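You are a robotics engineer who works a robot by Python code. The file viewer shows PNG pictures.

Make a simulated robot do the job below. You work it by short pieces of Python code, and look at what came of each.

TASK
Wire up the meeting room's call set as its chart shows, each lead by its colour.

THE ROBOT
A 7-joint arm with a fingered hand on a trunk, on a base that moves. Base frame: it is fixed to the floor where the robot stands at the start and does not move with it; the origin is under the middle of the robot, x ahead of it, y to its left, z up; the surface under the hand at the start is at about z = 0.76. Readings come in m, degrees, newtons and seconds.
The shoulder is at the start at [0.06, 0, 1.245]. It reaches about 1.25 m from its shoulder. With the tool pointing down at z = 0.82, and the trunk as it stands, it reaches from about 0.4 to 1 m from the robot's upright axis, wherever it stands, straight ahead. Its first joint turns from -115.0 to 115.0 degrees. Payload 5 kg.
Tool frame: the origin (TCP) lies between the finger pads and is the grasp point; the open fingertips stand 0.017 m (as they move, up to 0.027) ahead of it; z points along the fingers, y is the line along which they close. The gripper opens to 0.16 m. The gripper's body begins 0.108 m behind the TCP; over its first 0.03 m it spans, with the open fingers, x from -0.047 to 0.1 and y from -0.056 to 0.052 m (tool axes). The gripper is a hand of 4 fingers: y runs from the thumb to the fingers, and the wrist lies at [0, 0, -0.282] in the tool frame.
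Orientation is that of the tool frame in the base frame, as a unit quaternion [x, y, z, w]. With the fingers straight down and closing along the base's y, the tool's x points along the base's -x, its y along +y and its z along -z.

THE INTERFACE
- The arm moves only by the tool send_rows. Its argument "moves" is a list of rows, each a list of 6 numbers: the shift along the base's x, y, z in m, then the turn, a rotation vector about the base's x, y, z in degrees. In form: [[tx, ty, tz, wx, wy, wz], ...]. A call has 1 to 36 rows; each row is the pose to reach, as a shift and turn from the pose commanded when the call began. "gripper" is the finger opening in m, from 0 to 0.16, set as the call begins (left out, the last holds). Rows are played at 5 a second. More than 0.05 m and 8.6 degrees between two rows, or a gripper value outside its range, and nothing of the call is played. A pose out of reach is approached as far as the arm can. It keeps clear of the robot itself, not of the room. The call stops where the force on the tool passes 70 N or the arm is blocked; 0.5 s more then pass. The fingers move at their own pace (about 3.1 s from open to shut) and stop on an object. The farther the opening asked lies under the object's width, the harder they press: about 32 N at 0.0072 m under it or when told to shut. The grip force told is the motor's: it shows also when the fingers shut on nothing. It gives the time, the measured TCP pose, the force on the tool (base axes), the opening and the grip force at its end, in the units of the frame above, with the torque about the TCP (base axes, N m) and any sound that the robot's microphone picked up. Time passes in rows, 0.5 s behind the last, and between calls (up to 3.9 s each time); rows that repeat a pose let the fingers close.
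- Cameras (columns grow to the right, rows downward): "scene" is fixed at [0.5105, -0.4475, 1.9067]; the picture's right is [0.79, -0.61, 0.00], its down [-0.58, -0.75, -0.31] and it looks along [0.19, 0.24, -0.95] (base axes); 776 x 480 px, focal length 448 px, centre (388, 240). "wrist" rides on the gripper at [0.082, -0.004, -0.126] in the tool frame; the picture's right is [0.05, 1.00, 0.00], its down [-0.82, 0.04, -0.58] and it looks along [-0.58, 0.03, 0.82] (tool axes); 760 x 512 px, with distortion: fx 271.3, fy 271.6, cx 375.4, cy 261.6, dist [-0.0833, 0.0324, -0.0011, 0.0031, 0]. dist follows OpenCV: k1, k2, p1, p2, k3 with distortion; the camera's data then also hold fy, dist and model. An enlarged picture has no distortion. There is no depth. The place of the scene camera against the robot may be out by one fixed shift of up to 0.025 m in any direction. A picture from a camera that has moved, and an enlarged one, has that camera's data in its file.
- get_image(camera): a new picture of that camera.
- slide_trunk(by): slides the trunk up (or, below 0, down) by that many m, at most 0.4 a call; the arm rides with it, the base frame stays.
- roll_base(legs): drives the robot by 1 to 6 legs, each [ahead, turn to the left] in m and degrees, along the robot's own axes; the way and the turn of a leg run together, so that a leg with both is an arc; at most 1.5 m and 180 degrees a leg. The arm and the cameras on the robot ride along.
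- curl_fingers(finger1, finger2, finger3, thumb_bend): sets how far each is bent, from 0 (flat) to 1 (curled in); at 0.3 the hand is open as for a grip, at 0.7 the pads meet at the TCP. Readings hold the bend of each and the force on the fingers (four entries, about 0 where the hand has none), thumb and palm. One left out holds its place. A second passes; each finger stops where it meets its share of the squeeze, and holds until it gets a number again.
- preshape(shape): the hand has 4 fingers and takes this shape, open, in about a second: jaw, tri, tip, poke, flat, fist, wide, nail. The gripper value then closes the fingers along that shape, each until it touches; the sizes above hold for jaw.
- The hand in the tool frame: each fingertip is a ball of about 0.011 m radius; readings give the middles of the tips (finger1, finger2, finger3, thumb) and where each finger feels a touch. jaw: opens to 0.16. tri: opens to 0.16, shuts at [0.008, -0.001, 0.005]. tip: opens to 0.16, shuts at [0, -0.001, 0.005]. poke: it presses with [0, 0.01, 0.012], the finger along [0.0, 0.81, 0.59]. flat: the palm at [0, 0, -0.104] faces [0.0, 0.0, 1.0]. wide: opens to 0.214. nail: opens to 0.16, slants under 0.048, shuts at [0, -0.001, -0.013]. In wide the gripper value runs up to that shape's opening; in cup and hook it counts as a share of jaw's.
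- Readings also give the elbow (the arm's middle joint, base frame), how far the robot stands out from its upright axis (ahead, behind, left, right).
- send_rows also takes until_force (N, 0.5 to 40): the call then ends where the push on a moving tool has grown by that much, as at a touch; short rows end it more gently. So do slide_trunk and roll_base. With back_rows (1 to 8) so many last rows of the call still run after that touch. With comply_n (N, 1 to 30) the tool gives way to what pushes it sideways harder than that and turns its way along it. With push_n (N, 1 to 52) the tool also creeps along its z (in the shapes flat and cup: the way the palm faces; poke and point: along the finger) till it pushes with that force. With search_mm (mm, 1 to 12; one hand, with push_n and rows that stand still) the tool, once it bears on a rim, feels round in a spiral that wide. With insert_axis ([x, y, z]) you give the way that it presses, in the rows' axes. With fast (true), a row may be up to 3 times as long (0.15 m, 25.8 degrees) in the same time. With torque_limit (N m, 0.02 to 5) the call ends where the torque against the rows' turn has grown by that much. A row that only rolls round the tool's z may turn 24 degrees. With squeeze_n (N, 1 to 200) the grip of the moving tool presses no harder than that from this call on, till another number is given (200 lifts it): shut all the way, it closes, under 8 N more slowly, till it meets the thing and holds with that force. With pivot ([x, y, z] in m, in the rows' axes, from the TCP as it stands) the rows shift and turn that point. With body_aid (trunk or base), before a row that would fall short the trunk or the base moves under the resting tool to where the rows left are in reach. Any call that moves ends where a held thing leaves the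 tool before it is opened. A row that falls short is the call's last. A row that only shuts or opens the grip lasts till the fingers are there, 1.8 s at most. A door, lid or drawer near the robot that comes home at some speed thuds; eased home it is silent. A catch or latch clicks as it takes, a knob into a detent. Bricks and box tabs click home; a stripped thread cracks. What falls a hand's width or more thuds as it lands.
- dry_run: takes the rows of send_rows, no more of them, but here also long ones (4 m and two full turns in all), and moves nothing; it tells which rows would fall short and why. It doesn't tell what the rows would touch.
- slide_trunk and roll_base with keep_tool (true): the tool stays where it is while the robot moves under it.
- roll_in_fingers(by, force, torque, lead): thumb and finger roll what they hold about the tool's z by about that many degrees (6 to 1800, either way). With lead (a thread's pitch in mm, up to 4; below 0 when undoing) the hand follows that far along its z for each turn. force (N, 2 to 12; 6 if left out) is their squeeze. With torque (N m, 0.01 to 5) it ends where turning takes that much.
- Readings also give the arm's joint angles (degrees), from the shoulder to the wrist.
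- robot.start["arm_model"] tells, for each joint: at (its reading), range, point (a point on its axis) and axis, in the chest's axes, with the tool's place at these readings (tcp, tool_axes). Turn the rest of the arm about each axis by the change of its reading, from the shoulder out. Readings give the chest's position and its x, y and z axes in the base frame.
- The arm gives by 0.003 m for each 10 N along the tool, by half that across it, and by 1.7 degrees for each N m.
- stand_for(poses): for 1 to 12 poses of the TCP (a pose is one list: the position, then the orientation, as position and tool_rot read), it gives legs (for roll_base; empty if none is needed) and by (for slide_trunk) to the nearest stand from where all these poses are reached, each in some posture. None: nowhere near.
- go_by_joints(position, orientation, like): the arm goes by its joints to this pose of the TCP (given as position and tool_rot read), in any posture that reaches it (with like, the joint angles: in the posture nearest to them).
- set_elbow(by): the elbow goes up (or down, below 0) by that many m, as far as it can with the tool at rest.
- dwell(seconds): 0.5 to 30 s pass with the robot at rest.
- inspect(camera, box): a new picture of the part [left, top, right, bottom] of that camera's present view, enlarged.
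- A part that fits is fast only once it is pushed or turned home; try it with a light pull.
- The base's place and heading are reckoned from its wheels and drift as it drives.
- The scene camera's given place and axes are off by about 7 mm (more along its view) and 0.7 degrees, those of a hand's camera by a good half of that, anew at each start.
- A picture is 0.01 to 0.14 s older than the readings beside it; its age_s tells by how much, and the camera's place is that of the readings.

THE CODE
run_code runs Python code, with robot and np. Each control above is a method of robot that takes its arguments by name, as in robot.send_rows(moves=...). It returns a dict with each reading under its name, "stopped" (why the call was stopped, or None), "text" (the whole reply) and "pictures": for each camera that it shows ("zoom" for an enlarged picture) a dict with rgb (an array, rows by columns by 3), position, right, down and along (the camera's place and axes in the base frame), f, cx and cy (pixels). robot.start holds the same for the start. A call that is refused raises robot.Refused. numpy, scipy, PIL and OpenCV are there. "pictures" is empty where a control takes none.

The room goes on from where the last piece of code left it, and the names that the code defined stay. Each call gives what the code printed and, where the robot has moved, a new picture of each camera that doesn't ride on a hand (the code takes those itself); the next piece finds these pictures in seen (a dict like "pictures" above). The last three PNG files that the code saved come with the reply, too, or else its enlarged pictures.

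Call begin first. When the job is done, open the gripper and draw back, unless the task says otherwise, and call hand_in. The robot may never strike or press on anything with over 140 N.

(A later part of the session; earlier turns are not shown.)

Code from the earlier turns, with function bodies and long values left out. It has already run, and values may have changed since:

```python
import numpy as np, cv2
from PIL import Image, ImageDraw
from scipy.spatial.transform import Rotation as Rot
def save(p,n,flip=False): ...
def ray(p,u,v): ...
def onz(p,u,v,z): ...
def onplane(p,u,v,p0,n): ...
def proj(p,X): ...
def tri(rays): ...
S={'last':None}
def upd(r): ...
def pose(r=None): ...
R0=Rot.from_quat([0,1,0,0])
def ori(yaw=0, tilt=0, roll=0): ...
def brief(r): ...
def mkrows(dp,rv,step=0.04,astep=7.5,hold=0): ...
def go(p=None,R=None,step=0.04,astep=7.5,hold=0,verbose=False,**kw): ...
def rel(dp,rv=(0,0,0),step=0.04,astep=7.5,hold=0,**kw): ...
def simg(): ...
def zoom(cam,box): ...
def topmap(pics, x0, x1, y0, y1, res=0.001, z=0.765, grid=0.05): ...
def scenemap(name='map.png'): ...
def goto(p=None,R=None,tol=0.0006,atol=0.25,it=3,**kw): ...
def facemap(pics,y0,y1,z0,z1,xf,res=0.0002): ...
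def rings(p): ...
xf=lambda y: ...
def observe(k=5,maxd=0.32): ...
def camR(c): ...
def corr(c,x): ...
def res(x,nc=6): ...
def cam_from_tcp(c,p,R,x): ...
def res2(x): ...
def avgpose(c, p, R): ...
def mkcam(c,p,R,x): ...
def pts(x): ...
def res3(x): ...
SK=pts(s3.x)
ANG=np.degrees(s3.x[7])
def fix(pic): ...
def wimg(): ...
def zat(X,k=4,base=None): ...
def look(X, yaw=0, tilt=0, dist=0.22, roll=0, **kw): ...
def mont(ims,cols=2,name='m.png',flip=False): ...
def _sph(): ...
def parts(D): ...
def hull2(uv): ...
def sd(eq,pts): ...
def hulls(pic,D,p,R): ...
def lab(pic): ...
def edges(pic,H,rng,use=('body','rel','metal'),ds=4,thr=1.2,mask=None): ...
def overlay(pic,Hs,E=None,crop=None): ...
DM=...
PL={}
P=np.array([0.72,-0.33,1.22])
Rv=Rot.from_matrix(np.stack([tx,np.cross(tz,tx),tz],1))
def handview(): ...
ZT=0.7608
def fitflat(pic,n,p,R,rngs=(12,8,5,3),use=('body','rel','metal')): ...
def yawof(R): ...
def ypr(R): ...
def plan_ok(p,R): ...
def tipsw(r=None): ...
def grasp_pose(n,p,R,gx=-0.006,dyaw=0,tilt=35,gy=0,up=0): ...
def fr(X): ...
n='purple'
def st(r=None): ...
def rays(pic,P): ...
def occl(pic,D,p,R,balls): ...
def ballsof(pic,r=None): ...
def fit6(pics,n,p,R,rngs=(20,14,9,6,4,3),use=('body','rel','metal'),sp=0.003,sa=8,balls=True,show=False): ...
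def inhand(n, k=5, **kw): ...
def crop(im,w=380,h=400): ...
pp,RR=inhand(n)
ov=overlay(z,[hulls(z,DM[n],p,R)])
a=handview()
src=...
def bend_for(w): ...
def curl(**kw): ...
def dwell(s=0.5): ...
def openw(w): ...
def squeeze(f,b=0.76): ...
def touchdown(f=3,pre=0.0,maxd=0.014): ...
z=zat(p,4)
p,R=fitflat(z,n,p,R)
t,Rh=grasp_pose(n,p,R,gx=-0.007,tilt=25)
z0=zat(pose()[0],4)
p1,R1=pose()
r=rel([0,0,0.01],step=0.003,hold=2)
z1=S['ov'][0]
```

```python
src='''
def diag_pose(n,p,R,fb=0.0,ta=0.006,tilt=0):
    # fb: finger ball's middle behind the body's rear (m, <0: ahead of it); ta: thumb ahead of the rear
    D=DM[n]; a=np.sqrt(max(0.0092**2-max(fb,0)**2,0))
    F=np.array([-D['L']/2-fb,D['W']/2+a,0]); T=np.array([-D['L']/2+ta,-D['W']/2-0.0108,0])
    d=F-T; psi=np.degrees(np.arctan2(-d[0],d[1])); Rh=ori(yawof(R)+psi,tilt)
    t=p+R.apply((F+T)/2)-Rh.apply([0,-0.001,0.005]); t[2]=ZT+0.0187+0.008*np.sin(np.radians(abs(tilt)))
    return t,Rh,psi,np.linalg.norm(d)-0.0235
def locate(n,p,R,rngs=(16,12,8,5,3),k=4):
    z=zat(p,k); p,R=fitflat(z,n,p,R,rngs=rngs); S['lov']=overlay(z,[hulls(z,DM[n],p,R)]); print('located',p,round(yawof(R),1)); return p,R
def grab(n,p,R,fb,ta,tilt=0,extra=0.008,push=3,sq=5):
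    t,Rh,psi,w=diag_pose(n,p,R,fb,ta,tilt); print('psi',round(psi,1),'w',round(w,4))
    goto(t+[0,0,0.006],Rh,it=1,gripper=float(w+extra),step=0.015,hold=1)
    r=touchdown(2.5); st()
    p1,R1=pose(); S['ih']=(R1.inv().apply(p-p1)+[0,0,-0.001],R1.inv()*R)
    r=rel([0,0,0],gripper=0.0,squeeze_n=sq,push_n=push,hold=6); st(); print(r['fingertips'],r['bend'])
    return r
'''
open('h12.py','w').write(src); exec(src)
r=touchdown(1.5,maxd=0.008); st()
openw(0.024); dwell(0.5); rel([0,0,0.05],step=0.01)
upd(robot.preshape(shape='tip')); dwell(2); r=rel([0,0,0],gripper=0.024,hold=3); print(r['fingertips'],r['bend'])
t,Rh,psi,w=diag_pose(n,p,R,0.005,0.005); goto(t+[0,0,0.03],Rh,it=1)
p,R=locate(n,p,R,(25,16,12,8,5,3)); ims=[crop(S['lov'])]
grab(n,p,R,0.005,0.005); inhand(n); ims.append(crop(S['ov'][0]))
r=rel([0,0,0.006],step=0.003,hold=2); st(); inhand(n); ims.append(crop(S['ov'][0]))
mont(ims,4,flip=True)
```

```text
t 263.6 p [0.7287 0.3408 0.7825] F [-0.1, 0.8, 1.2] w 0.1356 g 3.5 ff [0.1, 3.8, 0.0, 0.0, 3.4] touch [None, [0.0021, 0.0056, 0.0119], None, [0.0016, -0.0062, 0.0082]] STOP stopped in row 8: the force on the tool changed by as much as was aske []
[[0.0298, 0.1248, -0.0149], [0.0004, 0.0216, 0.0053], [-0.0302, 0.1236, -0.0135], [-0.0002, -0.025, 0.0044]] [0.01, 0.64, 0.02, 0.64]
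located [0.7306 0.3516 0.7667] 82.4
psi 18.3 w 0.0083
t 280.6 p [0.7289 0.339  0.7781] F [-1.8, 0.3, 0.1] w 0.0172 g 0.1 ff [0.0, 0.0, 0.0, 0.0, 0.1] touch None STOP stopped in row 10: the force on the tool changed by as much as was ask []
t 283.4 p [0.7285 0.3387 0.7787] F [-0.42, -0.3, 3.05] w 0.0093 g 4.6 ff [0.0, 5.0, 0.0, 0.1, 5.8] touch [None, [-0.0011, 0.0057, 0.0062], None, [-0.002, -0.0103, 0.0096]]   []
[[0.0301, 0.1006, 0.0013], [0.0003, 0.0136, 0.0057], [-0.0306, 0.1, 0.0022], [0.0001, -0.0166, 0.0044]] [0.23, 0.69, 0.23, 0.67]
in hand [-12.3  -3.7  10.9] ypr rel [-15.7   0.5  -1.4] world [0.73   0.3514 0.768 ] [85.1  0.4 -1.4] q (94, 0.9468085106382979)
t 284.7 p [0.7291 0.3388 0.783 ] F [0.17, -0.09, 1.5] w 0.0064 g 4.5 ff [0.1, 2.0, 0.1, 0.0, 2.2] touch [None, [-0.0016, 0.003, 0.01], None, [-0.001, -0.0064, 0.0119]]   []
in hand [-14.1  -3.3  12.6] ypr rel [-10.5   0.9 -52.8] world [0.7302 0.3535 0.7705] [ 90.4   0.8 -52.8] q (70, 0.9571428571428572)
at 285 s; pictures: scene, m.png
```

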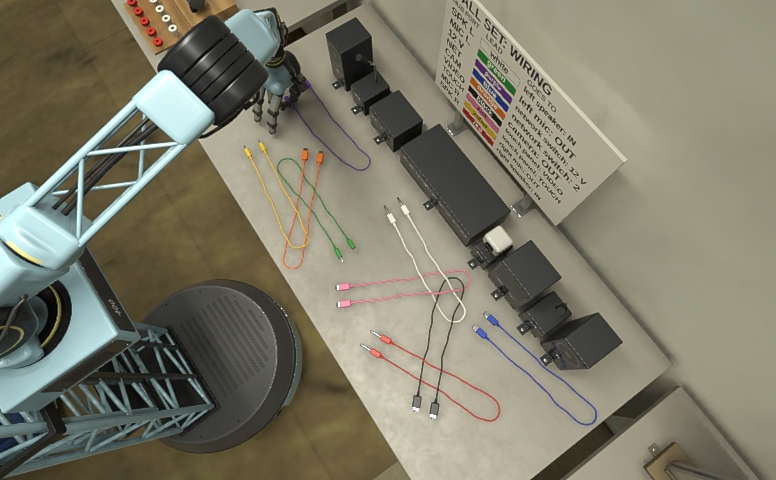

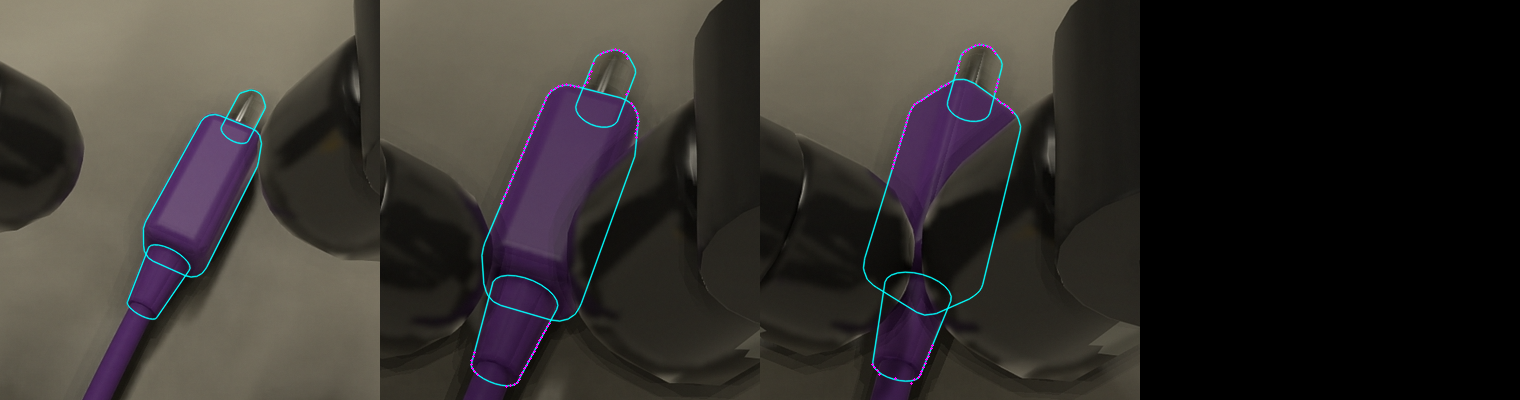

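```python
r=touchdown(1.5,maxd=0.005); st()
rel([0,0,0],gripper=0.026,hold=3); rel([0,0,0.035],step=0.01,hold=1)
p,R=locate(n,np.array([0.7302,0.3535,0.7667]),Rot.from_euler('z',90,degrees=True),(25,16,12,8,5,3)); ims=[crop(S['lov'])]
src='''
def setfree():
    rel([0,0,0],squeeze_n=20)
    curl(finger1=0,finger3=1)
    for i in range(6):
        r=dwell(2)
        if r['bend'][2]>0.985: break
    print('bend',r['bend'])
def grabc(n,p,R,fb,ta,tilt=0,extra=0.008,tf=2,sq=6,pre=0):
    t,Rh,psi,w=diag_pose(n,p,R,fb,ta,tilt); print('psi',round(psi,1),'w',round(w,4))
    openw(w+extra); rel([0,0,0],squeeze_n=sq)
    goto(t+[0,0,0.006],Rh,it=1,step=0.015,hold=1)
    r=touchdown(tf,pre); st()
    p1,R1=pose(); S['ih']=(R1.inv().apply(p-p1)+[0,0,-0.001],R1.inv()*R)
    curl(finger2=0.74,thumb_bend=0.74); r=dwell(1); st(); print(r['fingertips'],r['bend'])
    return r
'''
open('h13.py','w').write(src); exec(src)
rel([0,0,0.02]); setfree()
grabc(n,p,R,-0.007,0.007); inhand(n); ims.append(crop(S['ov'][0]))
r=rel([0,0,0.006],step=0.003,hold=2); st(); inhand(n); ims.append(crop(S['ov'][0]))
mont(ims,4,flip=True)
```

```text
t 285.8 p [0.7294 0.3389 0.7833] F [-0.9, -1.0, 3.5] w 0.0044 g 5.0 ff [0.1, 3.4, 0.0, 0.1, 2.2] touch [None, [-0.0028, 0.0029, 0.0091], None, [-0.0011, -0.0057, 0.0107]] STOP stopped in row 3: the force on the tool changed by as much as was aske []
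located [0.7258 0.3543 0.7667] 88.5
bend [0.02, 0.64, 1.0, 0.63]
psi -0.0 w 0.0082
t 305.5 p [0.7264 0.3462 0.7794] F [0.2, -0.1, 3.3] w 0.1342 g 1.1 ff [0.0, 0.0, 0.0, 0.0, 2.7] touch [None, None, None, [0.0013, -0.022, 0.0196]] STOP stopped in row 11: the force on the tool changed by as much as was ask []
t 307.5 p [0.7261 0.3461 0.7792] F [0.24, 0.2, 0.39] w 0.1304 g 2.4 ff [0.0, 2.4, 0.1, 0.0, 2.8] touch [None, [0.0001, 0.0068, 0.0061], None, [0.0017, -0.0074, 0.0081]]   []
[[0.0298, 0.1258, -0.0147], [-0.0004, 0.0156, 0.0047], [-0.0309, -0.0235, -0.0535], [0.0003, -0.016, 0.0026]] [0.0, 0.68, 1.0, 0.68]
in hand [-7.6  1.4 10.9] ypr rel [ 0.5  0.3 -1. ] world [0.7255 0.3544 0.7678] [88.9  0.2 -1.2] q (98, 0.9795918367346939)
t 308.4 p [0.7269 0.3469 0.7851] F [0.05, 0.14, -0.12] w 0.1304 g 1.8 ff [0.0, 2.3, 0.0, 0.0, 2.4] touch [None, [0.0, 0.0068, 0.006], None, [0.0001, -0.0045, 0.0063]]   []
in hand [-7.6  1.4 10.9] ypr rel [ 0.4  0.2 -1. ] world [0.7262 0.3551 0.7747] [88.7  0.1 -1.2] q (110, 0.9636363636363636)
at 308 s; pictures: scene, m.png
```

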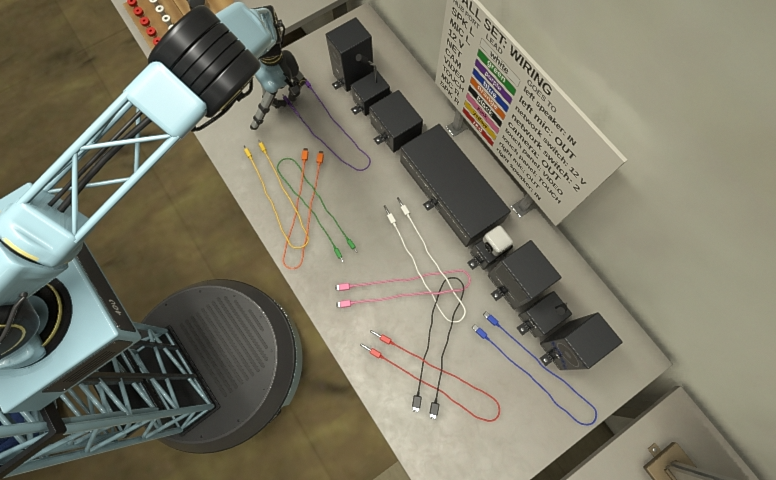

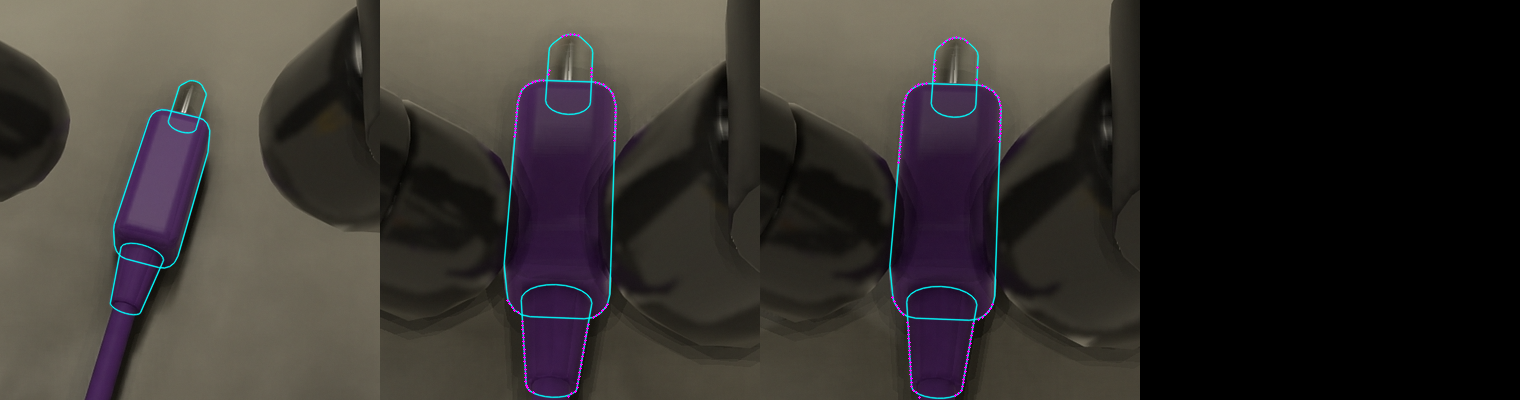

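```python
ims=[]
for sq in (15,30,60):
    squeeze(sq,0.76); r=dwell(1); st(); print(r['fingertips'],r['bend']); inhand(n); ims.append(crop(S['ov'][0]))
mont(ims,4,flip=True)
# heights of the devices from the earlier wrist pictures
```

```text
t 310.6 p [0.7269 0.347  0.785 ] F [-0.09, 0.03, -0.14] w 0.1279 g 8.2 ff [0.1, 7.7, 0.0, 0.1, 8.4] touch [None, [0.0007, 0.0093, 0.0086], None, [-0.0003, -0.0023, 0.0054]]   []
[[0.0298, 0.1284, -0.0181], [-0.0005, 0.0174, 0.0058], [-0.0309, -0.0235, -0.0535], [-0.0001, -0.0105, 0.0025]] [0.0, 0.66, 1.0, 0.69]
in hand [-7.1  3.1  9.8] ypr rel [  0.3   0.7 -20.3] world [0.7245 0.3546 0.7758] [ 88.6   0.6 -20.4] q (87, 0.9195402298850575)
t 313.0 p [0.7267 0.3469 0.7871] F [-0.72, -0.15, 4.48] w 0.1168 g 0.1 ff [0.1, 0.0, 0.1, 0.0, 0.0] touch None   []
[[0.0305, 0.1255, -0.0155], [0.0003, 0.0138, 0.0037], [-0.0309, -0.0235, -0.0535], [0.0002, -0.0014, -0.0021]] [0.0, 0.69, 1.0, 0.81]
in hand [-3.9  4.   1.8] ypr rel [ -1.8 -23.6 -13.2] world [0.7229 0.351  0.7857] [ 86.6 -23.8 -13.3] q (48, 0.9166666666666666)
t 315.5 p [0.7258 0.3459 0.7855] F [-0.5, 0.33, 1.84] w 0.119 g 0.1 ff [0.0, 0.0, 0.0, 0.0, 0.1] touch None   []
[[0.0305, 0.1255, -0.0155], [-0.0001, 0.0097, 0.0024], [-0.0309, -0.0235, -0.0535], [-0.0001, -0.004, -0.005]] [0.0, 0.71, 1.0, 0.74]
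in hand [-12.8   8.4  21.6] ypr rel [ 17.1 -23.6 -21.9] world [0.7185 0.3604 0.7637] [105.4 -23.6 -22.1] q (30, 0.5666666666666667)
at 315 s; pictures: scene, m.png
```

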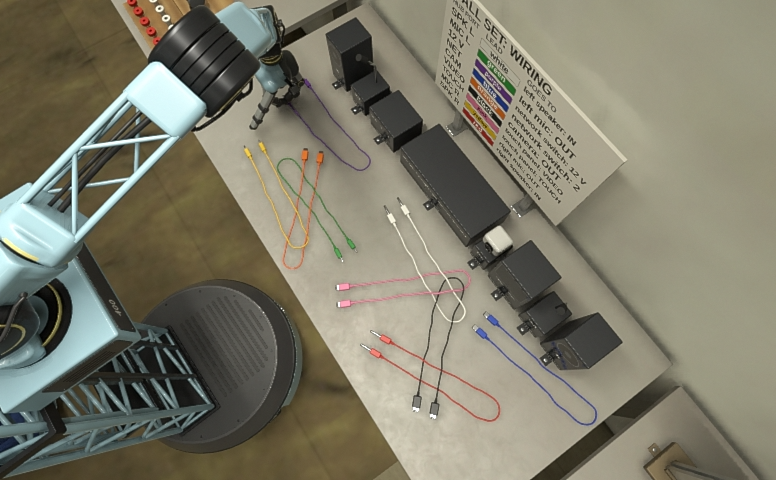

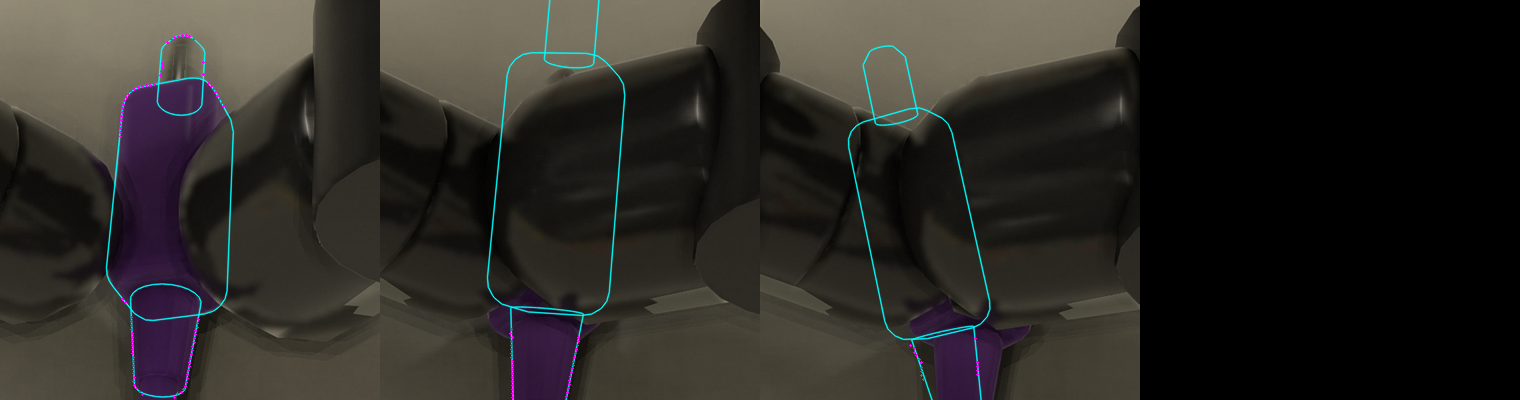

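```python
rel([0,0,0.05],step=0.01,squeeze_n=20)
upd(robot.preshape(shape='nail')); dwell(2); r=rel([0,0,0],gripper=0.022,hold=5); print(r['fingertips'],r['bend'])
p=np.array([0.724,0.354,0.7667]); R=Rot.from_euler('z',88,degrees=True)
goto([0.724,0.347,0.80],ori(88,0),it=1)
p,R=locate(n,p,R,(30,20,12,8,5,3)); ims=[crop(S['lov'])]
src='''
def nailgrab(n,p,R,gx=-0.005,tilt=0,extra=0.010,push=3,sq=5,dyaw=0):
    Rh=ori(yawof(R)+dyaw,tilt); t=p+R.apply([gx,0,0])-Rh.apply([0,-0.001,-0.0125]); t[2]=ZT+0.0135+0.008*np.sin(np.radians(abs(tilt)))-0.0125*np.cos(np.radians(tilt))
    goto(t+[0,0,0.006],Rh,it=1,gripper=float(DM[n]['W']+extra),step=0.015,hold=1)
    r=touchdown(2.5); st()
    p1,R1=pose(); S['ih']=(R1.inv().apply(p-p1)+[0,0,-0.001],R1.inv()*R)
    r=rel([0,0,0],gripper=0.0,squeeze_n=sq,push_n=push,hold=6); st(); print(r['fingertips'],r['bend'])
    return r
def ballsof(pic,r=None):
    r=r or S['last']; T=np.array(r['fingertips']); out=[]
    nail=T[1][2]<-0.005
    for i,rad,u in ((1,0.0122,[0,0.94,-0.34] if nail else [0,0.74,-0.67]),(3,0.0142,[0,-0.97,-0.26] if nail else [0,-0.545,-0.84])):
        for s in (0,0.012,0.024): out.append((pic['tcp']+pic['R'].apply(T[i]+s*np.array(u)),rad))
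    return out
'''
open('h14.py','w').write(src); exec(src)
mont(ims+[wimg()],2,flip=True)
```

```text
[[0.0298, 0.1252, -0.0154], [0.0, 0.0212, -0.0118], [-0.0309, 0.1252, -0.0147], [0.0, -0.0239, -0.0137]] [0.02, 0.7, 0.01, 0.55]
located [0.7291 0.3554 0.7667] 87.0
at 326 s; pictures: scene, m.png
```

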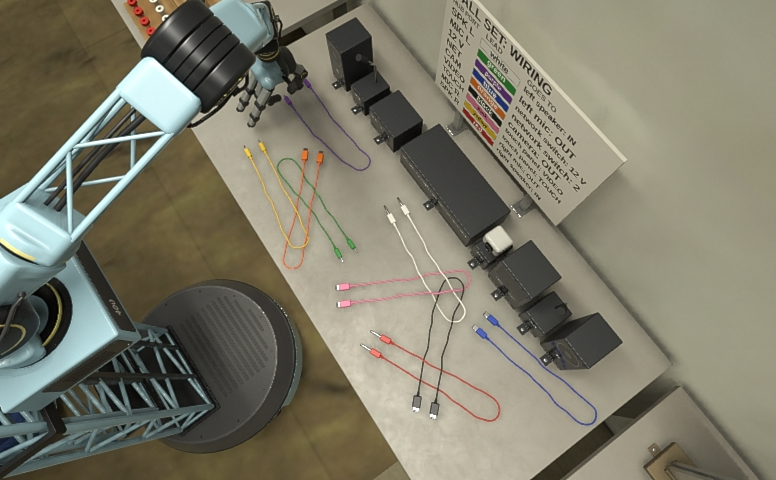

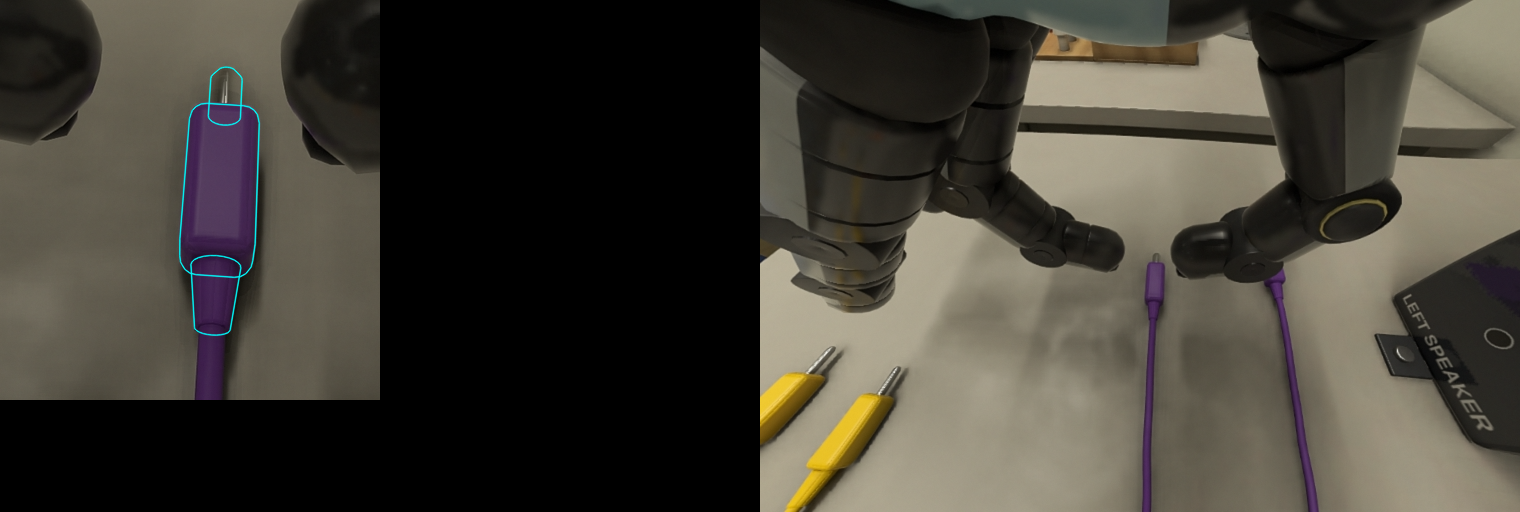

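```python
ims=[]
nailgrab(n,p,R); inhand(n); ims.append(crop(S['ov'][0]))
r=rel([0,0,0.008],step=0.004,hold=2); st(); print(r['fingertips']); inhand(n); ims.append(crop(S['ov'][0]))
for sq in (12,25):
    r=rel([0,0,0],gripper=0.0,squeeze_n=sq,hold=5); st(); print(r['fingertips'])
    inhand(n); ims.append(crop(S['ov'][0]))
    if r['stopped']: break
mont(ims,4,flip=True)
```

```text
t 330.8 p [0.7277 0.3509 0.7588] F [-0.5, -0.5, 1.5] w 0.0222 g 0.1 ff [0.1, 1.4, 0.1, 0.1, 0.1] touch [None, [-0.0017, 0.0191, -0.0027], None, None] STOP stopped in row 12: the force on the tool changed by as much as was ask []
t 333.1 p [0.7272 0.3515 0.7615] F [-2.48, 0.07, 4.7] w 0.0083 g 5.2 ff [2.7, 4.0, 1.9, 0.0, 4.0] touch [[0.03, 0.1125, 0.0022], [-0.0001, 0.0058, -0.0113], [-0.0297, 0.1149, 0.0016], [0.0, -0.0073, -0.0139]]   []
[[0.0294, 0.1137, -0.0063], [0.0004, 0.0139, -0.0122], [-0.0295, 0.1153, -0.0072], [-0.0003, -0.0184, -0.0141]] [0.12, 0.73, 0.09, 0.58]
in hand [-3.4 -0.6 -9.4] ypr rel [ 0.4  0.4 -1.5] world [0.7275 0.355  0.7708] [87.3  0.6 -0.6] q (122, 0.9344262295081968)
t 334.0 p [0.7276 0.3512 0.7677] F [-0.45, -0.38, 0.83] w 0.008 g 5.0 ff [1.7, 4.3, 0.1, 0.1, 4.2] touch [[0.0303, 0.1049, 0.008], [-0.0004, 0.0049, -0.0109], None, [0.0, -0.0059, -0.014]]   []
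[[0.0305, 0.1049, -0.0017], [0.0004, 0.0139, -0.0122], [-0.0303, 0.1113, -0.0025], [0.0002, -0.0173, -0.0144]]
in hand [-3.5 -0.5 -9.2] ypr rel [ 0.4  0.  -1.9] world [0.7282 0.3549 0.7774] [87.3  0.2 -2. ] q (116, 0.9310344827586207)
t 335.7 p [0.7272 0.3512 0.7682] F [-1.56, -0.04, 2.86] w 0.0072 g 11.9 ff [2.3, 9.8, 1.9, 0.1, 9.8] touch [[0.0305, 0.1015, 0.0096], [0.0006, 0.0051, -0.0125], [-0.0299, 0.1042, 0.0099], [-0.0006, -0.0073, -0.0139]]   []
[[0.0299, 0.1016, 0.0014], [-0.0006, 0.0133, -0.0121], [-0.0301, 0.1039, 0.001], [0.0002, -0.0173, -0.0144]]
in hand [-3.5 -0.4 -9.4] ypr rel [ 0.4  0.  -2.2] world [0.7286 0.3555 0.7789] [87.2  0.2 -1.8] q (115, 0.9304347826086956)
t 337.1 p [0.7263 0.3514 0.7695] F [-2.3, 0.08, 4.24] w 0.0065 g 25.0 ff [2.3, 21.6, 2.5, 0.0, 21.7] touch [[0.0296, 0.0995, 0.0115], [-0.0006, 0.0048, -0.0121], [-0.03, 0.0987, 0.0109], [-0.0001, -0.0065, -0.0129]]   []
[[0.0294, 0.0998, 0.0024], [-0.0006, 0.0133, -0.0121], [-0.0302, 0.0992, 0.0026], [0.0007, -0.0159, -0.0154]]
in hand [-3.6 -0.4 -9.8] ypr rel [ 0.3 -0.1 -2.2] world [0.7277 0.3549 0.7793] [87.1  0.  -1.6] q (107, 0.9439252336448598)
at 337 s; pictures: scene, m.png
```

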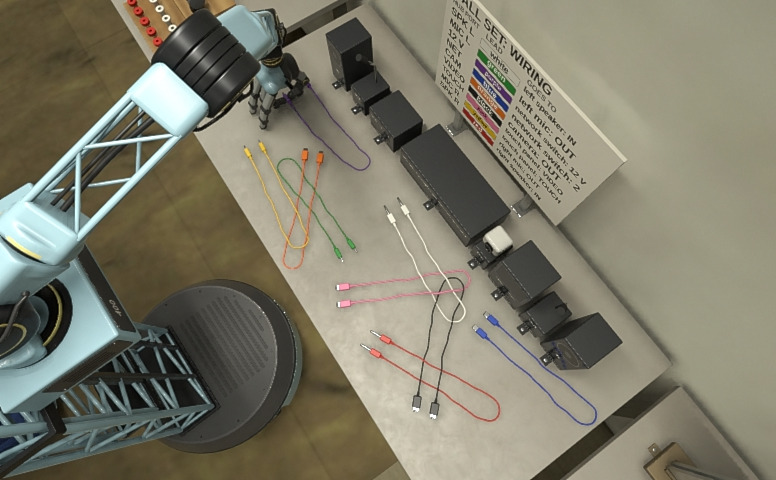

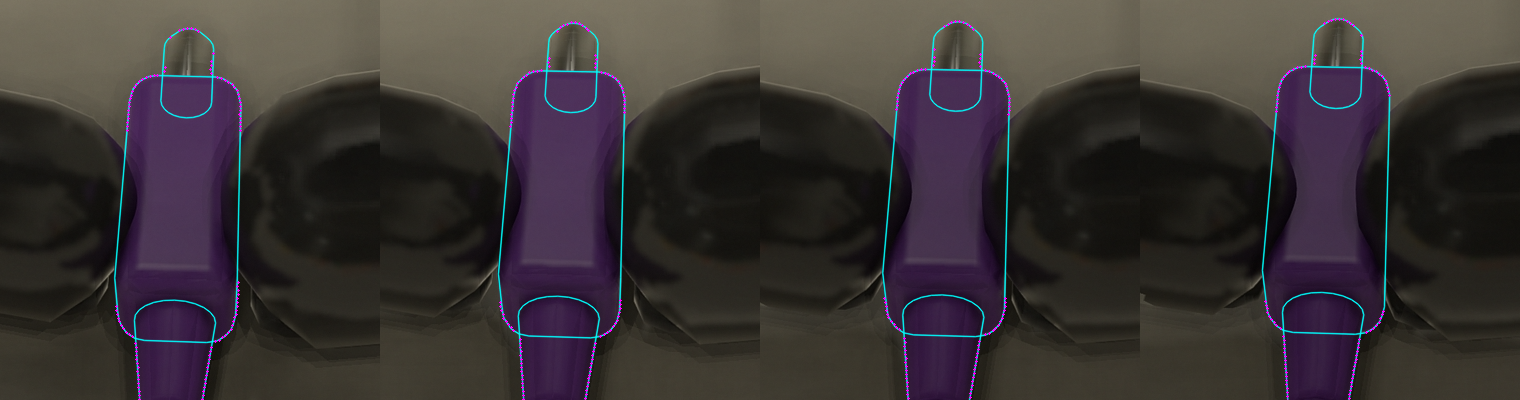

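```python
curl(finger1=0,finger3=0); dwell(1)
r=touchdown(2,maxd=0.016); st(); pp,RR=inhand(n)
rel([0,0,0],gripper=0.024,hold=3); rel([0,0,0.06],step=0.01)
upd(robot.preshape(shape='tip')); dwell(1); rel([0,0,0],gripper=0.022,hold=3); setfree()
t,Rh,psi,w_=diag_pose(n,pp,RR,-0.007,0.007,10); goto(t+[0,0,0.03],Rh,it=1)
p,R=locate(n,pp,RR); ims=[crop(S['lov'])]
src='''
def pinch(w,sq=60):
    b=bend_for(max(w,0)) if w>=0 else 0.70
    rel([0,0,0],squeeze_n=sq); curl(finger2=b,thumb_bend=b); r=dwell(0.5); return r
def grabc(n,p,R,fb,ta,tilt=0,extra=0.008,tf=2,pre=0,under=0.002):
    t,Rh,psi,w=diag_pose(n,p,R,fb,ta,tilt); S['gw']=w
    openw(w+extra)
    goto(t+[0,0,0.006],Rh,it=1,step=0.015,hold=1)
    r=touchdown(tf,pre); st()
    p1,R1=pose(); S['ih']=(R1.inv().apply(p-p1)+[0,0,-0.001],R1.inv()*R)
    r=pinch(w-under); st(); print(r['fingertips'][1::2],r['bend'])
    return r
'''
open('h15.py','w').write(src); exec(src)
grabc(n,p,R,-0.007,0.007,tilt=10,under=0.001); inhand(n); ims.append(crop(S['ov'][0]))
r=rel([0,0,0.005],step=0.003,hold=2); st(); inhand(n); ims.append(crop(S['ov'][0]))
r=pinch(S['gw']-0.004); st(); print(r['fingertips'][1::2],r['bend']); inhand(n); ims.append(crop(S['ov'][0]))
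mont(ims,4,flip=True)
```

```text
t 342.0 p [0.7286 0.3517 0.7579] F [-1.1, -0.6, 1.2] w 0.1287 g 22.4 ff [0.0, 22.7, 0.0, 0.1, 21.8] touch [None, [0.0, 0.0054, -0.0116], None, [0.0001, -0.0071, -0.0132]] STOP stopped in row 12: the force on the tool changed by as much as was ask []
in hand [-3.6 -0.4 -9.8] ypr rel [ 0.3  0.1 -1.7] world [0.7295 0.3549 0.7679] [87.2  0.2 -1.8] q (99, 0.9595959595959596)
bend [0.0, 0.65, 1.0, 0.64]
located [0.73   0.3543 0.7667] 87.0
t 368.2 p [0.7303 0.3483 0.78  ] F [-0.2, 0.0, 1.8] w 0.1366 g 0.9 ff [0.0, 0.1, 0.1, 0.0, 2.4] touch [None, None, None, [0.0086, -0.0239, 0.0194]] STOP stopped in row 10: the force on the tool changed by as much as was ask []
t 370.9 p [0.7299 0.3471 0.7808] F [0.44, 0.26, -0.42] w 0.137 g 1.5 ff [0.0, 1.6, 0.0, 0.0, 1.4] touch [None, [0.0002, 0.0025, 0.0069], None, [0.0007, -0.0094, 0.0058]]   []
[[-0.0002, 0.0113, 0.0044], [0.0004, -0.0204, 0.0026]] [0.0, 0.7, 1.0, 0.65]
in hand [ 4.7 -0.5 -1.1] ypr rel [ -3.3   9.5 -29.5] world [0.7307 0.3428 0.7801] [ 84.1  -0.6 -29. ] q (41, 0.7560975609756098)
t 371.8 p [0.7299 0.3465 0.7838] F [0.04, -0.06, -0.37] w 0.137 g 1.1 ff [0.0, 1.6, 0.0, 0.1, 1.5] touch [None, [0.0003, 0.0015, 0.0057], None, [0.0007, -0.0105, 0.006]]   []
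in hand [ 8.  -2.4 -7.2] ypr rel [ -4.7  16.3 -48.3] world [0.7316 0.3377 0.7899] [ 82.8   6.1 -47.7] q (75, 0.7466666666666667)
t 374.0 p [0.7317 0.348  0.7855] F [0.95, 0.1, 3.6] w 0.1258 g 2.0 ff [0.1, 0.1, 0.0, 0.1, 3.1] touch [None, None, None, [0.0019, -0.0045, 0.0146]]   []
[[-0.0003, 0.0148, 0.0038], [0.0001, -0.0101, 0.0041]] [0.0, 0.68, 1.0, 0.37]
in hand [-2.7  3.  19.3] ypr rel [  2.2  18.3 -36.2] world [0.7283 0.3543 0.7666] [ 89.5   8.1 -36.9] q (62, 0.8709677419354839)
at 374 s; pictures: scene, m.png
```

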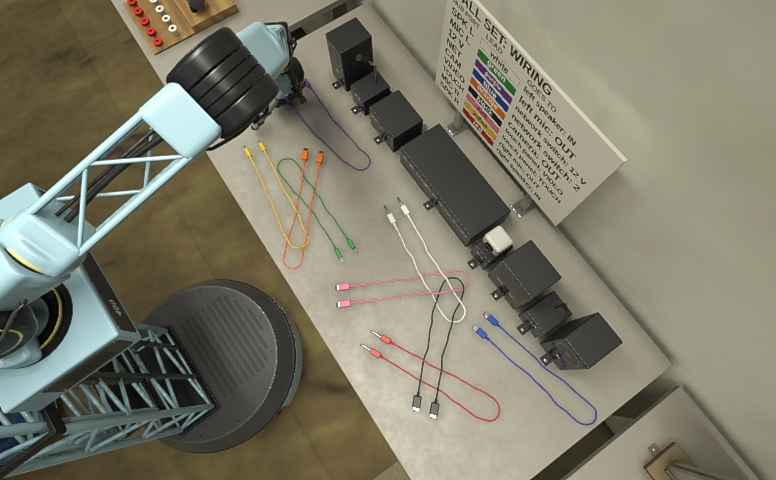

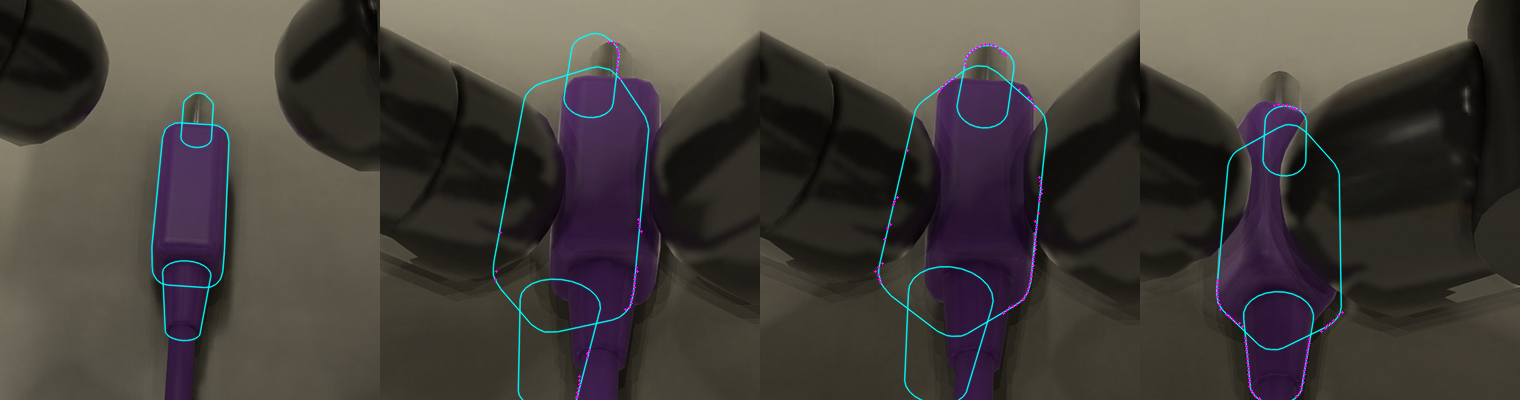

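```python
src='''
def samples(H,use,ds=4):
    out=[]
    for k in use:
        V,eq=H[k]; V2=np.r_[V,V[:1]]; seg=np.diff(V2,axis=0); ln=np.linalg.norm(seg,axis=1); cs=np.r_[0,np.cumsum(ln)]
        s=np.arange(0,cs[-1],ds); i=np.clip(np.searchsorted(cs,s,'right')-1,0,len(ln)-1)
        P=V2[i]+seg[i]*((s-cs[i])/ln[i])[:,None]; N=np.stack([seg[i,1],-seg[i,0]],1)/ln[i,None]
        ok=np.ones(len(P),bool)
        for j in H:
            if j!=k: ok&=sd(H[j][1],P)>3
        out.append((k,P[ok],N[ok]))
    return out
def coarse(pic,n,p,R,px=45,yaws=(-6,-3,0,3,6),balls=False,pitches=(0,)):
    D=DM[n]; L=cv2.GaussianBlur(lab(pic),(0,0),1.6)*np.array([1,1.3,1.3],np.float32)
    gx=cv2.Sobel(L,cv2.CV_32F,1,0)/8; gy=cv2.Sobel(L,cv2.CV_32F,0,1)/8; hh,ww=L.shape[:2]
    sh=np.array([(a,b) for a in range(-px,px+1,3) for b in range(-px,px+1,3)]); best=(-1,)
    for ya in yaws:
      for pi in pitches:
        Rr=R*Rot.from_euler('ZY',[ya,pi],degrees=True); sm=samples(hulls(pic,D,p,Rr),('body','rel','metal'),5)
        if balls:
            m=occl(pic,D,p,Rr,ballsof(pic)); sm=[(k,P[m(P,k)],N[m(P,k)]) for k,P,N in sm if len(P)]
        P=np.concatenate([s[1] for s in sm]); N=np.concatenate([s[2] for s in sm])
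        Q=np.round(P[None]+sh[:,None]).astype(int); u=np.clip(Q[...,0],0,ww-1); v=np.clip(Q[...,1],0,hh-1)
        g=np.linalg.norm(gx[v,u]*N[None,:,0,None]+gy[v,u]*N[None,:,1,None],axis=-1)
        sc=np.minimum(g,5).mean(1)-0.003*np.linalg.norm(sh,axis=1)-0.01*abs(ya)-0.01*abs(pi); i=sc.argmax()
        if sc[i]>best[0]: best=(sc[i],sh[i],Rr)
    uv=proj(pic,p)+best[1]; return uv,best[2]
def locate(n,p,R,px=45,yaws=(-8,-4,0,4,8),k=4):
    z=zat(p,k); p=np.r_[p[:2],ZT+DM[n]['H']/2]; R=Rot.from_euler('z',yawof(R),degrees=True)
    uv,R=coarse(z,n,p,R,px,yaws); p=onz(z,*uv,p[2])
    p,R=fitflat(z,n,p,R,rngs=(8,5,3)); S['lov']=overlay(z,[hulls(z,DM[n],p,R)]); print('located',p,round(yawof(R),1)); return p,R
def inhand(n,k=5,px=0,quiet=False,yaws=(-4,0,4),pitches=(0,),**kw):
    w=wimg(); q,Q=S['ih']; z=zat(w['tcp']+w['R'].apply(q),k,w)
    pp,RR=z['tcp']+z['R'].apply(q),z['R']*Q
    if px:
        uv,RR=coarse(z,n,pp,RR,px,yaws,True,pitches); o,d=ray(z,*uv); pp=o+d*np.linalg.norm(pp-o)
    kw.setdefault('rngs',(10,7,5,4,3))
    pp,RR=fit6(z,n,pp,RR,**kw)
    S['ih']=(z['R'].inv().apply(pp-z['tcp']),z['R'].inv()*RR); S['z']=z
    if not quiet: print('in hand',(S['ih'][0]*1000).round(1),'rel',ypr(R0*S['ih'][1]),'world',pp,ypr(RR),'q',S['fitq'][0],round(S['fitq'][1],2))
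    return pp,RR
def nailgrab(n,p,R,gx=-0.005,tilt=0,extra=0.008,push=3,sq=5,dyaw=0,roll=0):
    Rh=ori(yawof(R)+dyaw,tilt,roll); t=p+R.apply([gx,0,0])-Rh.apply([0,-0.001,-0.0125]); t[2]=ZT+0.011+0.006*np.sin(np.radians(abs(tilt)))-0.0125*np.cos(np.radians(tilt))
    goto(t+[0,0,0.006],Rh,it=1,gripper=float(DM[n]['W']+extra),step=0.015,hold=1)
    r=touchdown(2.5); st()
    p1,R1=pose(); S['ih']=(R1.inv().apply(p-p1)+[0,0,-0.001],R1.inv()*R)
    r=rel([0,0,0],gripper=0.0,squeeze_n=sq,push_n=push,hold=6); st(); print(r['fingertips'],r['bend'])
    return r
'''
open('h16.py','w').write(src); exec(src)
openw(0.026); dwell(1); rel([0,0,0.06],step=0.01,squeeze_n=20)
upd(robot.preshape(shape='nail')); dwell(2); r=rel([0,0,0],gripper=0.022,hold=5)
goto([0.728,0.347,0.79],ori(99,0),it=1)
p,R=locate(n,p,R,px=60); ims=[crop(S['lov'])]
nailgrab(n,p,R,gx=-0.006,dyaw=12); inhand(n,px=30); ims.append(crop(S['ov'][0]))
r=rel([0,0,0.012],step=0.004,hold=2); st(); inhand(n); ims.append(crop(S['ov'][0]))
r=rel([0,0,0],gripper=0.0,squeeze_n=20,hold=5); st(); curl(finger1=0,finger3=0); dwell(3); st(); inhand(n); ims.append(crop(S['ov'][0]))
mont(ims,4,flip=True)
```

```text
located [0.7284 0.355  0.7667] 90.7
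t 391.7 p [0.728  0.3494 0.7591] F [0.1, 0.0, 1.0] w 0.0201 g 0.0 ff [0.0, 1.0, 0.0, 0.0, 0.0] touch [None, [-0.0008, 0.0193, -0.0018], None, None] STOP stopped in row 11: the force on the tool changed by as much as was ask []
t 394.1 p [0.7249 0.3503 0.7609] F [-2.4, -1.03, 4.84] w 0.0099 g 5.3 ff [3.0, 3.1, 3.3, 0.1, 3.3] touch [[0.0307, 0.1123, 0.0027], [0.001, 0.0059, -0.0121], [-0.0296, 0.1118, 0.0031], [-0.002, -0.0066, -0.0134]]   []
[[0.0303, 0.1122, -0.0046], [0.0001, 0.0136, -0.0116], [-0.0301, 0.1123, -0.0052], [0.0, -0.018, -0.0149]] [0.13, 0.73, 0.13, 0.58]
in hand [ -4.7  -1.  -10. ] rel [-8.4  0.8 -1. ] world [0.7255 0.355  0.7713] [94.3  0.8 -0.1] q 118 0.96
t 395.2 p [0.7279 0.3489 0.7707] F [-0.44, -0.14, 0.77] w 0.0084 g 4.5 ff [0.3, 3.8, 0.7, 0.1, 3.7] touch [[0.0297, 0.1012, 0.0111], [0.0012, 0.0063, -0.0123], [-0.0297, 0.102, 0.0113], [-0.0015, -0.0067, -0.0137]]   []
in hand [-4.9 -1.4 -9.5] rel [-7.9  0.1 -3.6] world [0.728  0.3544 0.7803] [94.7  0.1 -3.5] q 124 0.94
t 396.5 p [0.7275 0.349  0.7712] F [-0.94, -0.1, 1.53] w 0.0072 g 20.2 ff [1.5, 16.0, 1.1, 0.0, 16.0] touch [[0.03, 0.0966, 0.0122], [0.001, 0.0049, -0.011], [-0.0291, 0.0979, 0.0116], [-0.0024, -0.0059, -0.0117]]   []
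t 400.5 p [0.7281 0.349  0.7702] F [-0.02, 0.02, -0.05] w 0.1311 g 16.4 ff [0.0, 16.0, 0.0, 0.0, 16.0] touch [None, [0.001, 0.0048, -0.01], None, [-0.0017, -0.0073, -0.0115]]   []
in hand [ -5.   -0.9 -10. ] rel [-3.8  0.3 -2.8] world [0.7279 0.3545 0.7806] [98.7  0.2 -2.9] q 120 0.93
at 401 s; pictures: scene, m.png
```

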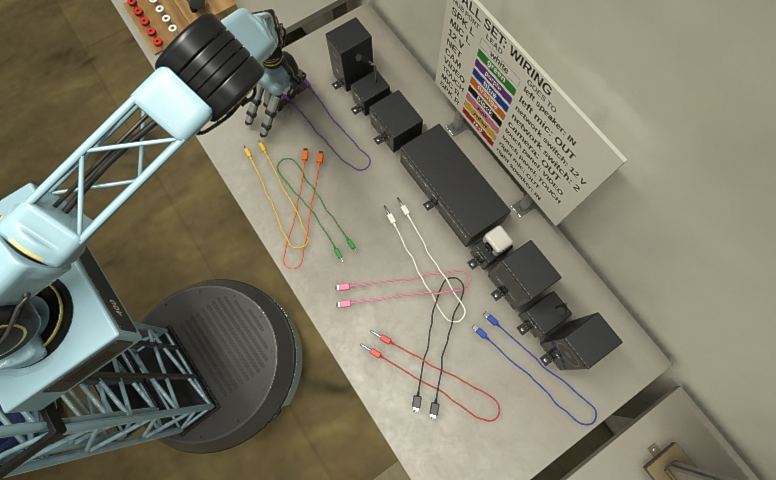

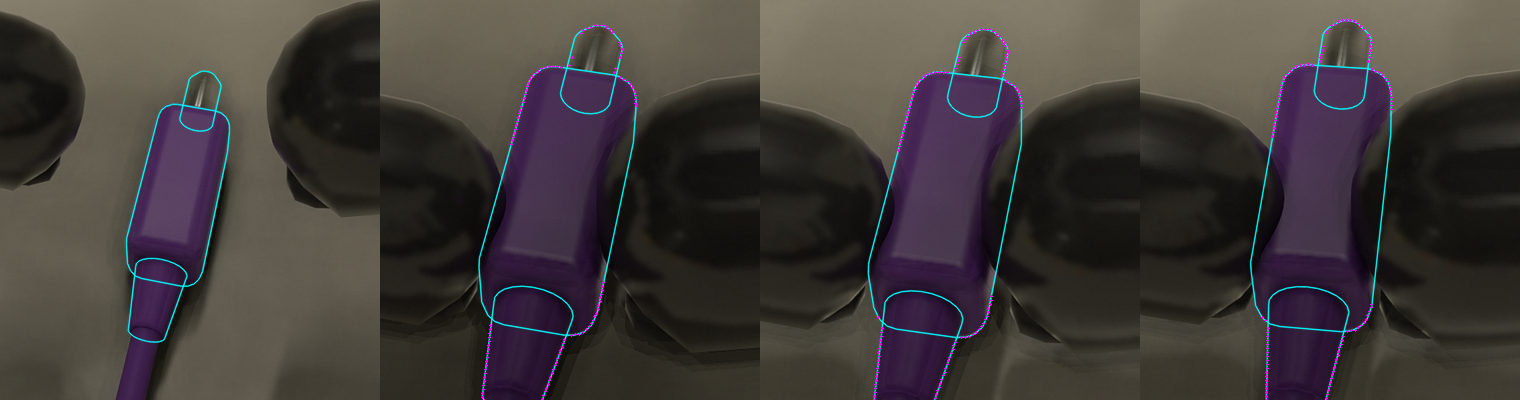

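```python
rel([0,0,0],rv=(0,0,-12))
r=touchdown(2,maxd=0.018); st(); pp,RR=inhand(n)
rel([0,0,0],gripper=0.022,hold=3); rel([0,0,0.03],step=0.01)
goto(pose()[0],ori(yawof(RR),30,6),it=1); print(S['last']['fingertips'])
p,R=locate(n,pp,RR); ims=[crop(S['lov'])]
nailgrab(n,p,R,gx=-0.007,tilt=30,roll=6,push=6); inhand(n,px=30); ims.append(crop(S['ov'][0]))
r=rel([0,0,0.012],step=0.004,hold=2); st(); inhand(n); ims.append(crop(S['ov'][0]))
r=rel([0,0,0],gripper=0.0,squeeze_n=15,hold=5); st(); print(r['fingertips']); inhand(n); ims.append(crop(S['ov'][0]))
mont(ims,4,flip=True)
```

```text
t 404.9 p [0.7271 0.3495 0.757 ] F [0.2, -0.9, 0.3] w 0.1311 g 16.7 ff [0.2, 17.3, 0.1, 0.0, 16.4] touch [None, [0.0006, 0.0059, -0.0111], None, [-0.0018, -0.0074, -0.0114]] STOP stopped in row 16: the force on the tool changed by as much as was ask []
in hand [ -5.   -0.9 -10.1] rel [-3.4  0.4 -1.7] world [0.7277 0.3549 0.7678] [87.3  0.3 -1.8] q 97 0.98
[[0.0301, 0.1254, -0.0152], [0.0003, 0.0199, -0.0115], [-0.0301, 0.1255, -0.0148], [-0.0005, -0.024, -0.014]]
located [0.7286 0.3561 0.7667] 85.9
t 415.0 p [0.7278 0.3561 0.7649] F [0.2, 1.1, 0.7] w 0.0196 g 0.0 ff [0.0, 0.0, 0.1, 0.1, 0.8] touch [None, None, None, [0.0081, -0.0236, -0.0017]] STOP stopped in row 8: the force on the tool changed by as much as was aske []
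t 417.7 p [0.7254 0.3571 0.7631] F [-1.73, -1.35, 6.02] w 0.0081 g 5.3 ff [3.4, 4.6, 0.0, 0.0, 4.8] touch [[0.0352, 0.1151, -0.0005], [0.0012, 0.0044, -0.0109], None, [0.0025, -0.0094, -0.0109]]   []
[[0.0302, 0.1156, -0.0078], [-0.0006, 0.0137, -0.0123], [-0.0297, 0.1002, 0.0021], [-0.0001, -0.0171, -0.0145]] [0.08, 0.73, 0.22, 0.58]
in hand [-1.1 -1.1 -2.6] rel [ 0.9 30.5 -7.7] world [0.7267 0.3566 0.7656] [86.8  0.6 -1.4] q 64 0.89
t 419.1 p [0.7264 0.3579 0.7731] F [-0.66, -0.11, 0.11] w 0.0079 g 5.1 ff [0.1, 3.5, 0.0, 0.0, 3.7] touch [None, [0.0018, 0.0049, -0.0104], None, [0.002, -0.0067, -0.0106]]   []
in hand [-0.8 -1.2 -2.7] rel [ 0.9 30.6 -8.4] world [0.7282 0.357  0.7757] [86.6  0.4 -2.8] q 63 0.9
t 420.8 p [0.726  0.3578 0.7735] F [-0.63, -0.11, 0.41] w 0.0057 g 15.0 ff [2.2, 11.4, 0.0, 0.0, 11.3] touch [[0.0347, 0.1003, 0.0089], [0.0005, 0.0046, -0.009], None, [0.003, -0.0076, -0.0101]]   []
[[0.0302, 0.102, 0.0013], [-0.0003, 0.0126, -0.0125], [-0.0306, 0.0955, 0.004], [-0.0004, -0.0157, -0.0134]]
in hand [-1.2 -1.  -1.2] rel [ 0.  30.1 -8.1] world [0.7275 0.358  0.7753] [85.8  0.1 -1.6] q 59 0.93
at 421 s; pictures: scene, m.png
```

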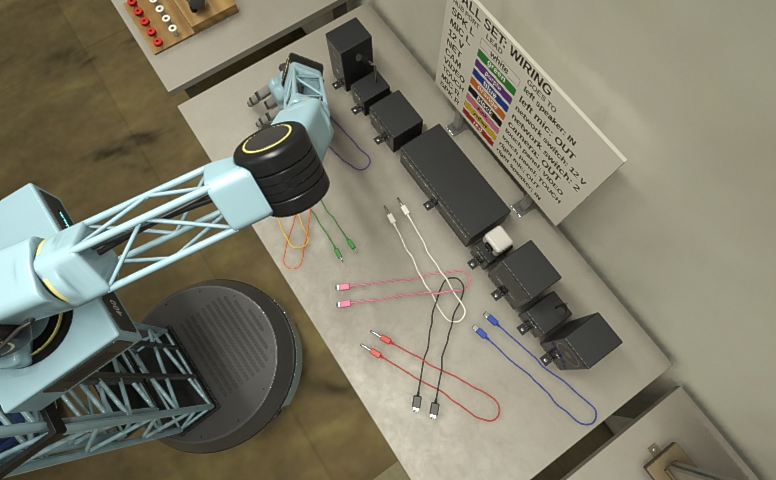

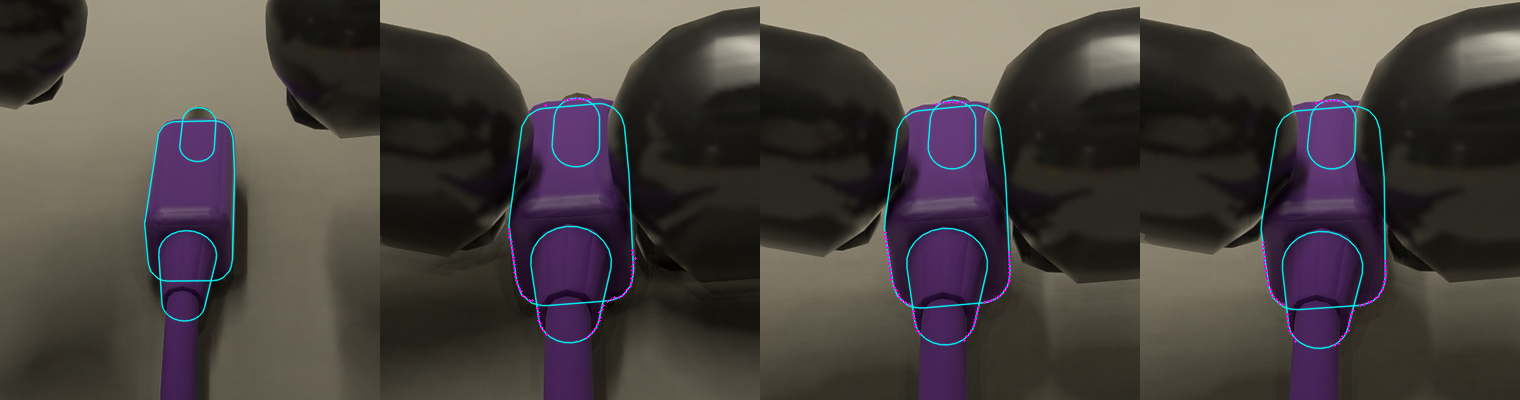

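```python
curl(finger1=0,finger3=0); dwell(1)
r=touchdown(2,maxd=0.018); st()
rel([0,0,0],gripper=0.022,hold=3); rel([0,0,0.07],step=0.01)
p,R=locate(n,p,R); PL[n][1]=(p,R)
upd(robot.preshape(shape='tip')); dwell(1); rel([0,0,0],gripper=0.018,hold=3); setfree(); print(S['last']['time'],S['last']['fingertips'])
r=rel([0,0,0],gripper=0.008,squeeze_n=5); print(r['time'],r['fingertips'],r['bend'],r['shape'])
r=curl(finger3=1); print(r['time'],r['fingertips'],r['bend'],r['shape'])
r=dwell(2); print(r['time'],r['fingertips'],r['bend'],r['shape'])
go([0.74,0.2,0.90],ori(20,30)); goto([0.76,0.16,0.87],ori(-3,35),it=1)
A1=wimg(); a=zat(SK['micL']+[0,0,0.05],1.6,A1)
xf=lambda y:SK['h5'][0]+(y-SK['h5'][1])*np.tan(np.radians(ANG))
m=facemap([A1,a],-0.05,0.40,0.75,0.99,xf,0.0004)
I=Image.fromarray(m); d=ImageDraw.Draw(I,'RGBA')
for zz in np.arange(0.76,0.99,0.02): v=(0.99-zz)/0.0004; d.line([0,v,I.width,v],fill=(0,255,255,70)); d.text((2,v),'%.2f'%zz,fill=(255,255,0))
for yy in np.arange(-0.04,0.4,0.02): u=(0.4-yy)/0.0004; d.text((u,2),'%.2f'%yy,fill=(255,255,0))
I.save('m.png')
```

```text
t 425.6 p [0.7261 0.3586 0.7643] F [0.2, -0.8, 1.3] w 0.1243 g 11.7 ff [0.1, 12.2, 0.0, 0.0, 12.0] touch [None, [0.0006, 0.0052, -0.0091], None, [0.0027, -0.0068, -0.0087]] STOP stopped in row 12: the force on the tool changed by as much as was ask []
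located [0.7276 0.3551 0.7667] 85.5
bend [0.0, 0.66, 1.0, 0.65]
445.4 [[0.0306, 0.1274, -0.0172], [0.0005, 0.019, 0.0066], [-0.0295, -0.0244, -0.052], [-0.001, -0.022, 0.0039]]
446.9 [[0.0304, 0.1243, -0.0154], [-0.0003, 0.0129, 0.0067], [-0.03, 0.1221, -0.0126], [0.0003, -0.0156, 0.0036]] [0.02, 0.69, 0.03, 0.68] tip
448.2 [[0.0304, 0.1243, -0.0154], [0.001, 0.0138, 0.0059], [-0.0302, 0.1093, -0.0029], [-0.0002, -0.017, 0.004]] [0.02, 0.68, 0.14, 0.68] fingers
450.2 [[0.0304, 0.1243, -0.0154], [0.001, 0.0138, 0.0059], [-0.0298, 0.077, 0.0142], [-0.0002, -0.017, 0.004]] [0.02, 0.68, 0.35, 0.68] fingers
at 455 s; pictures: scene, m.png
```

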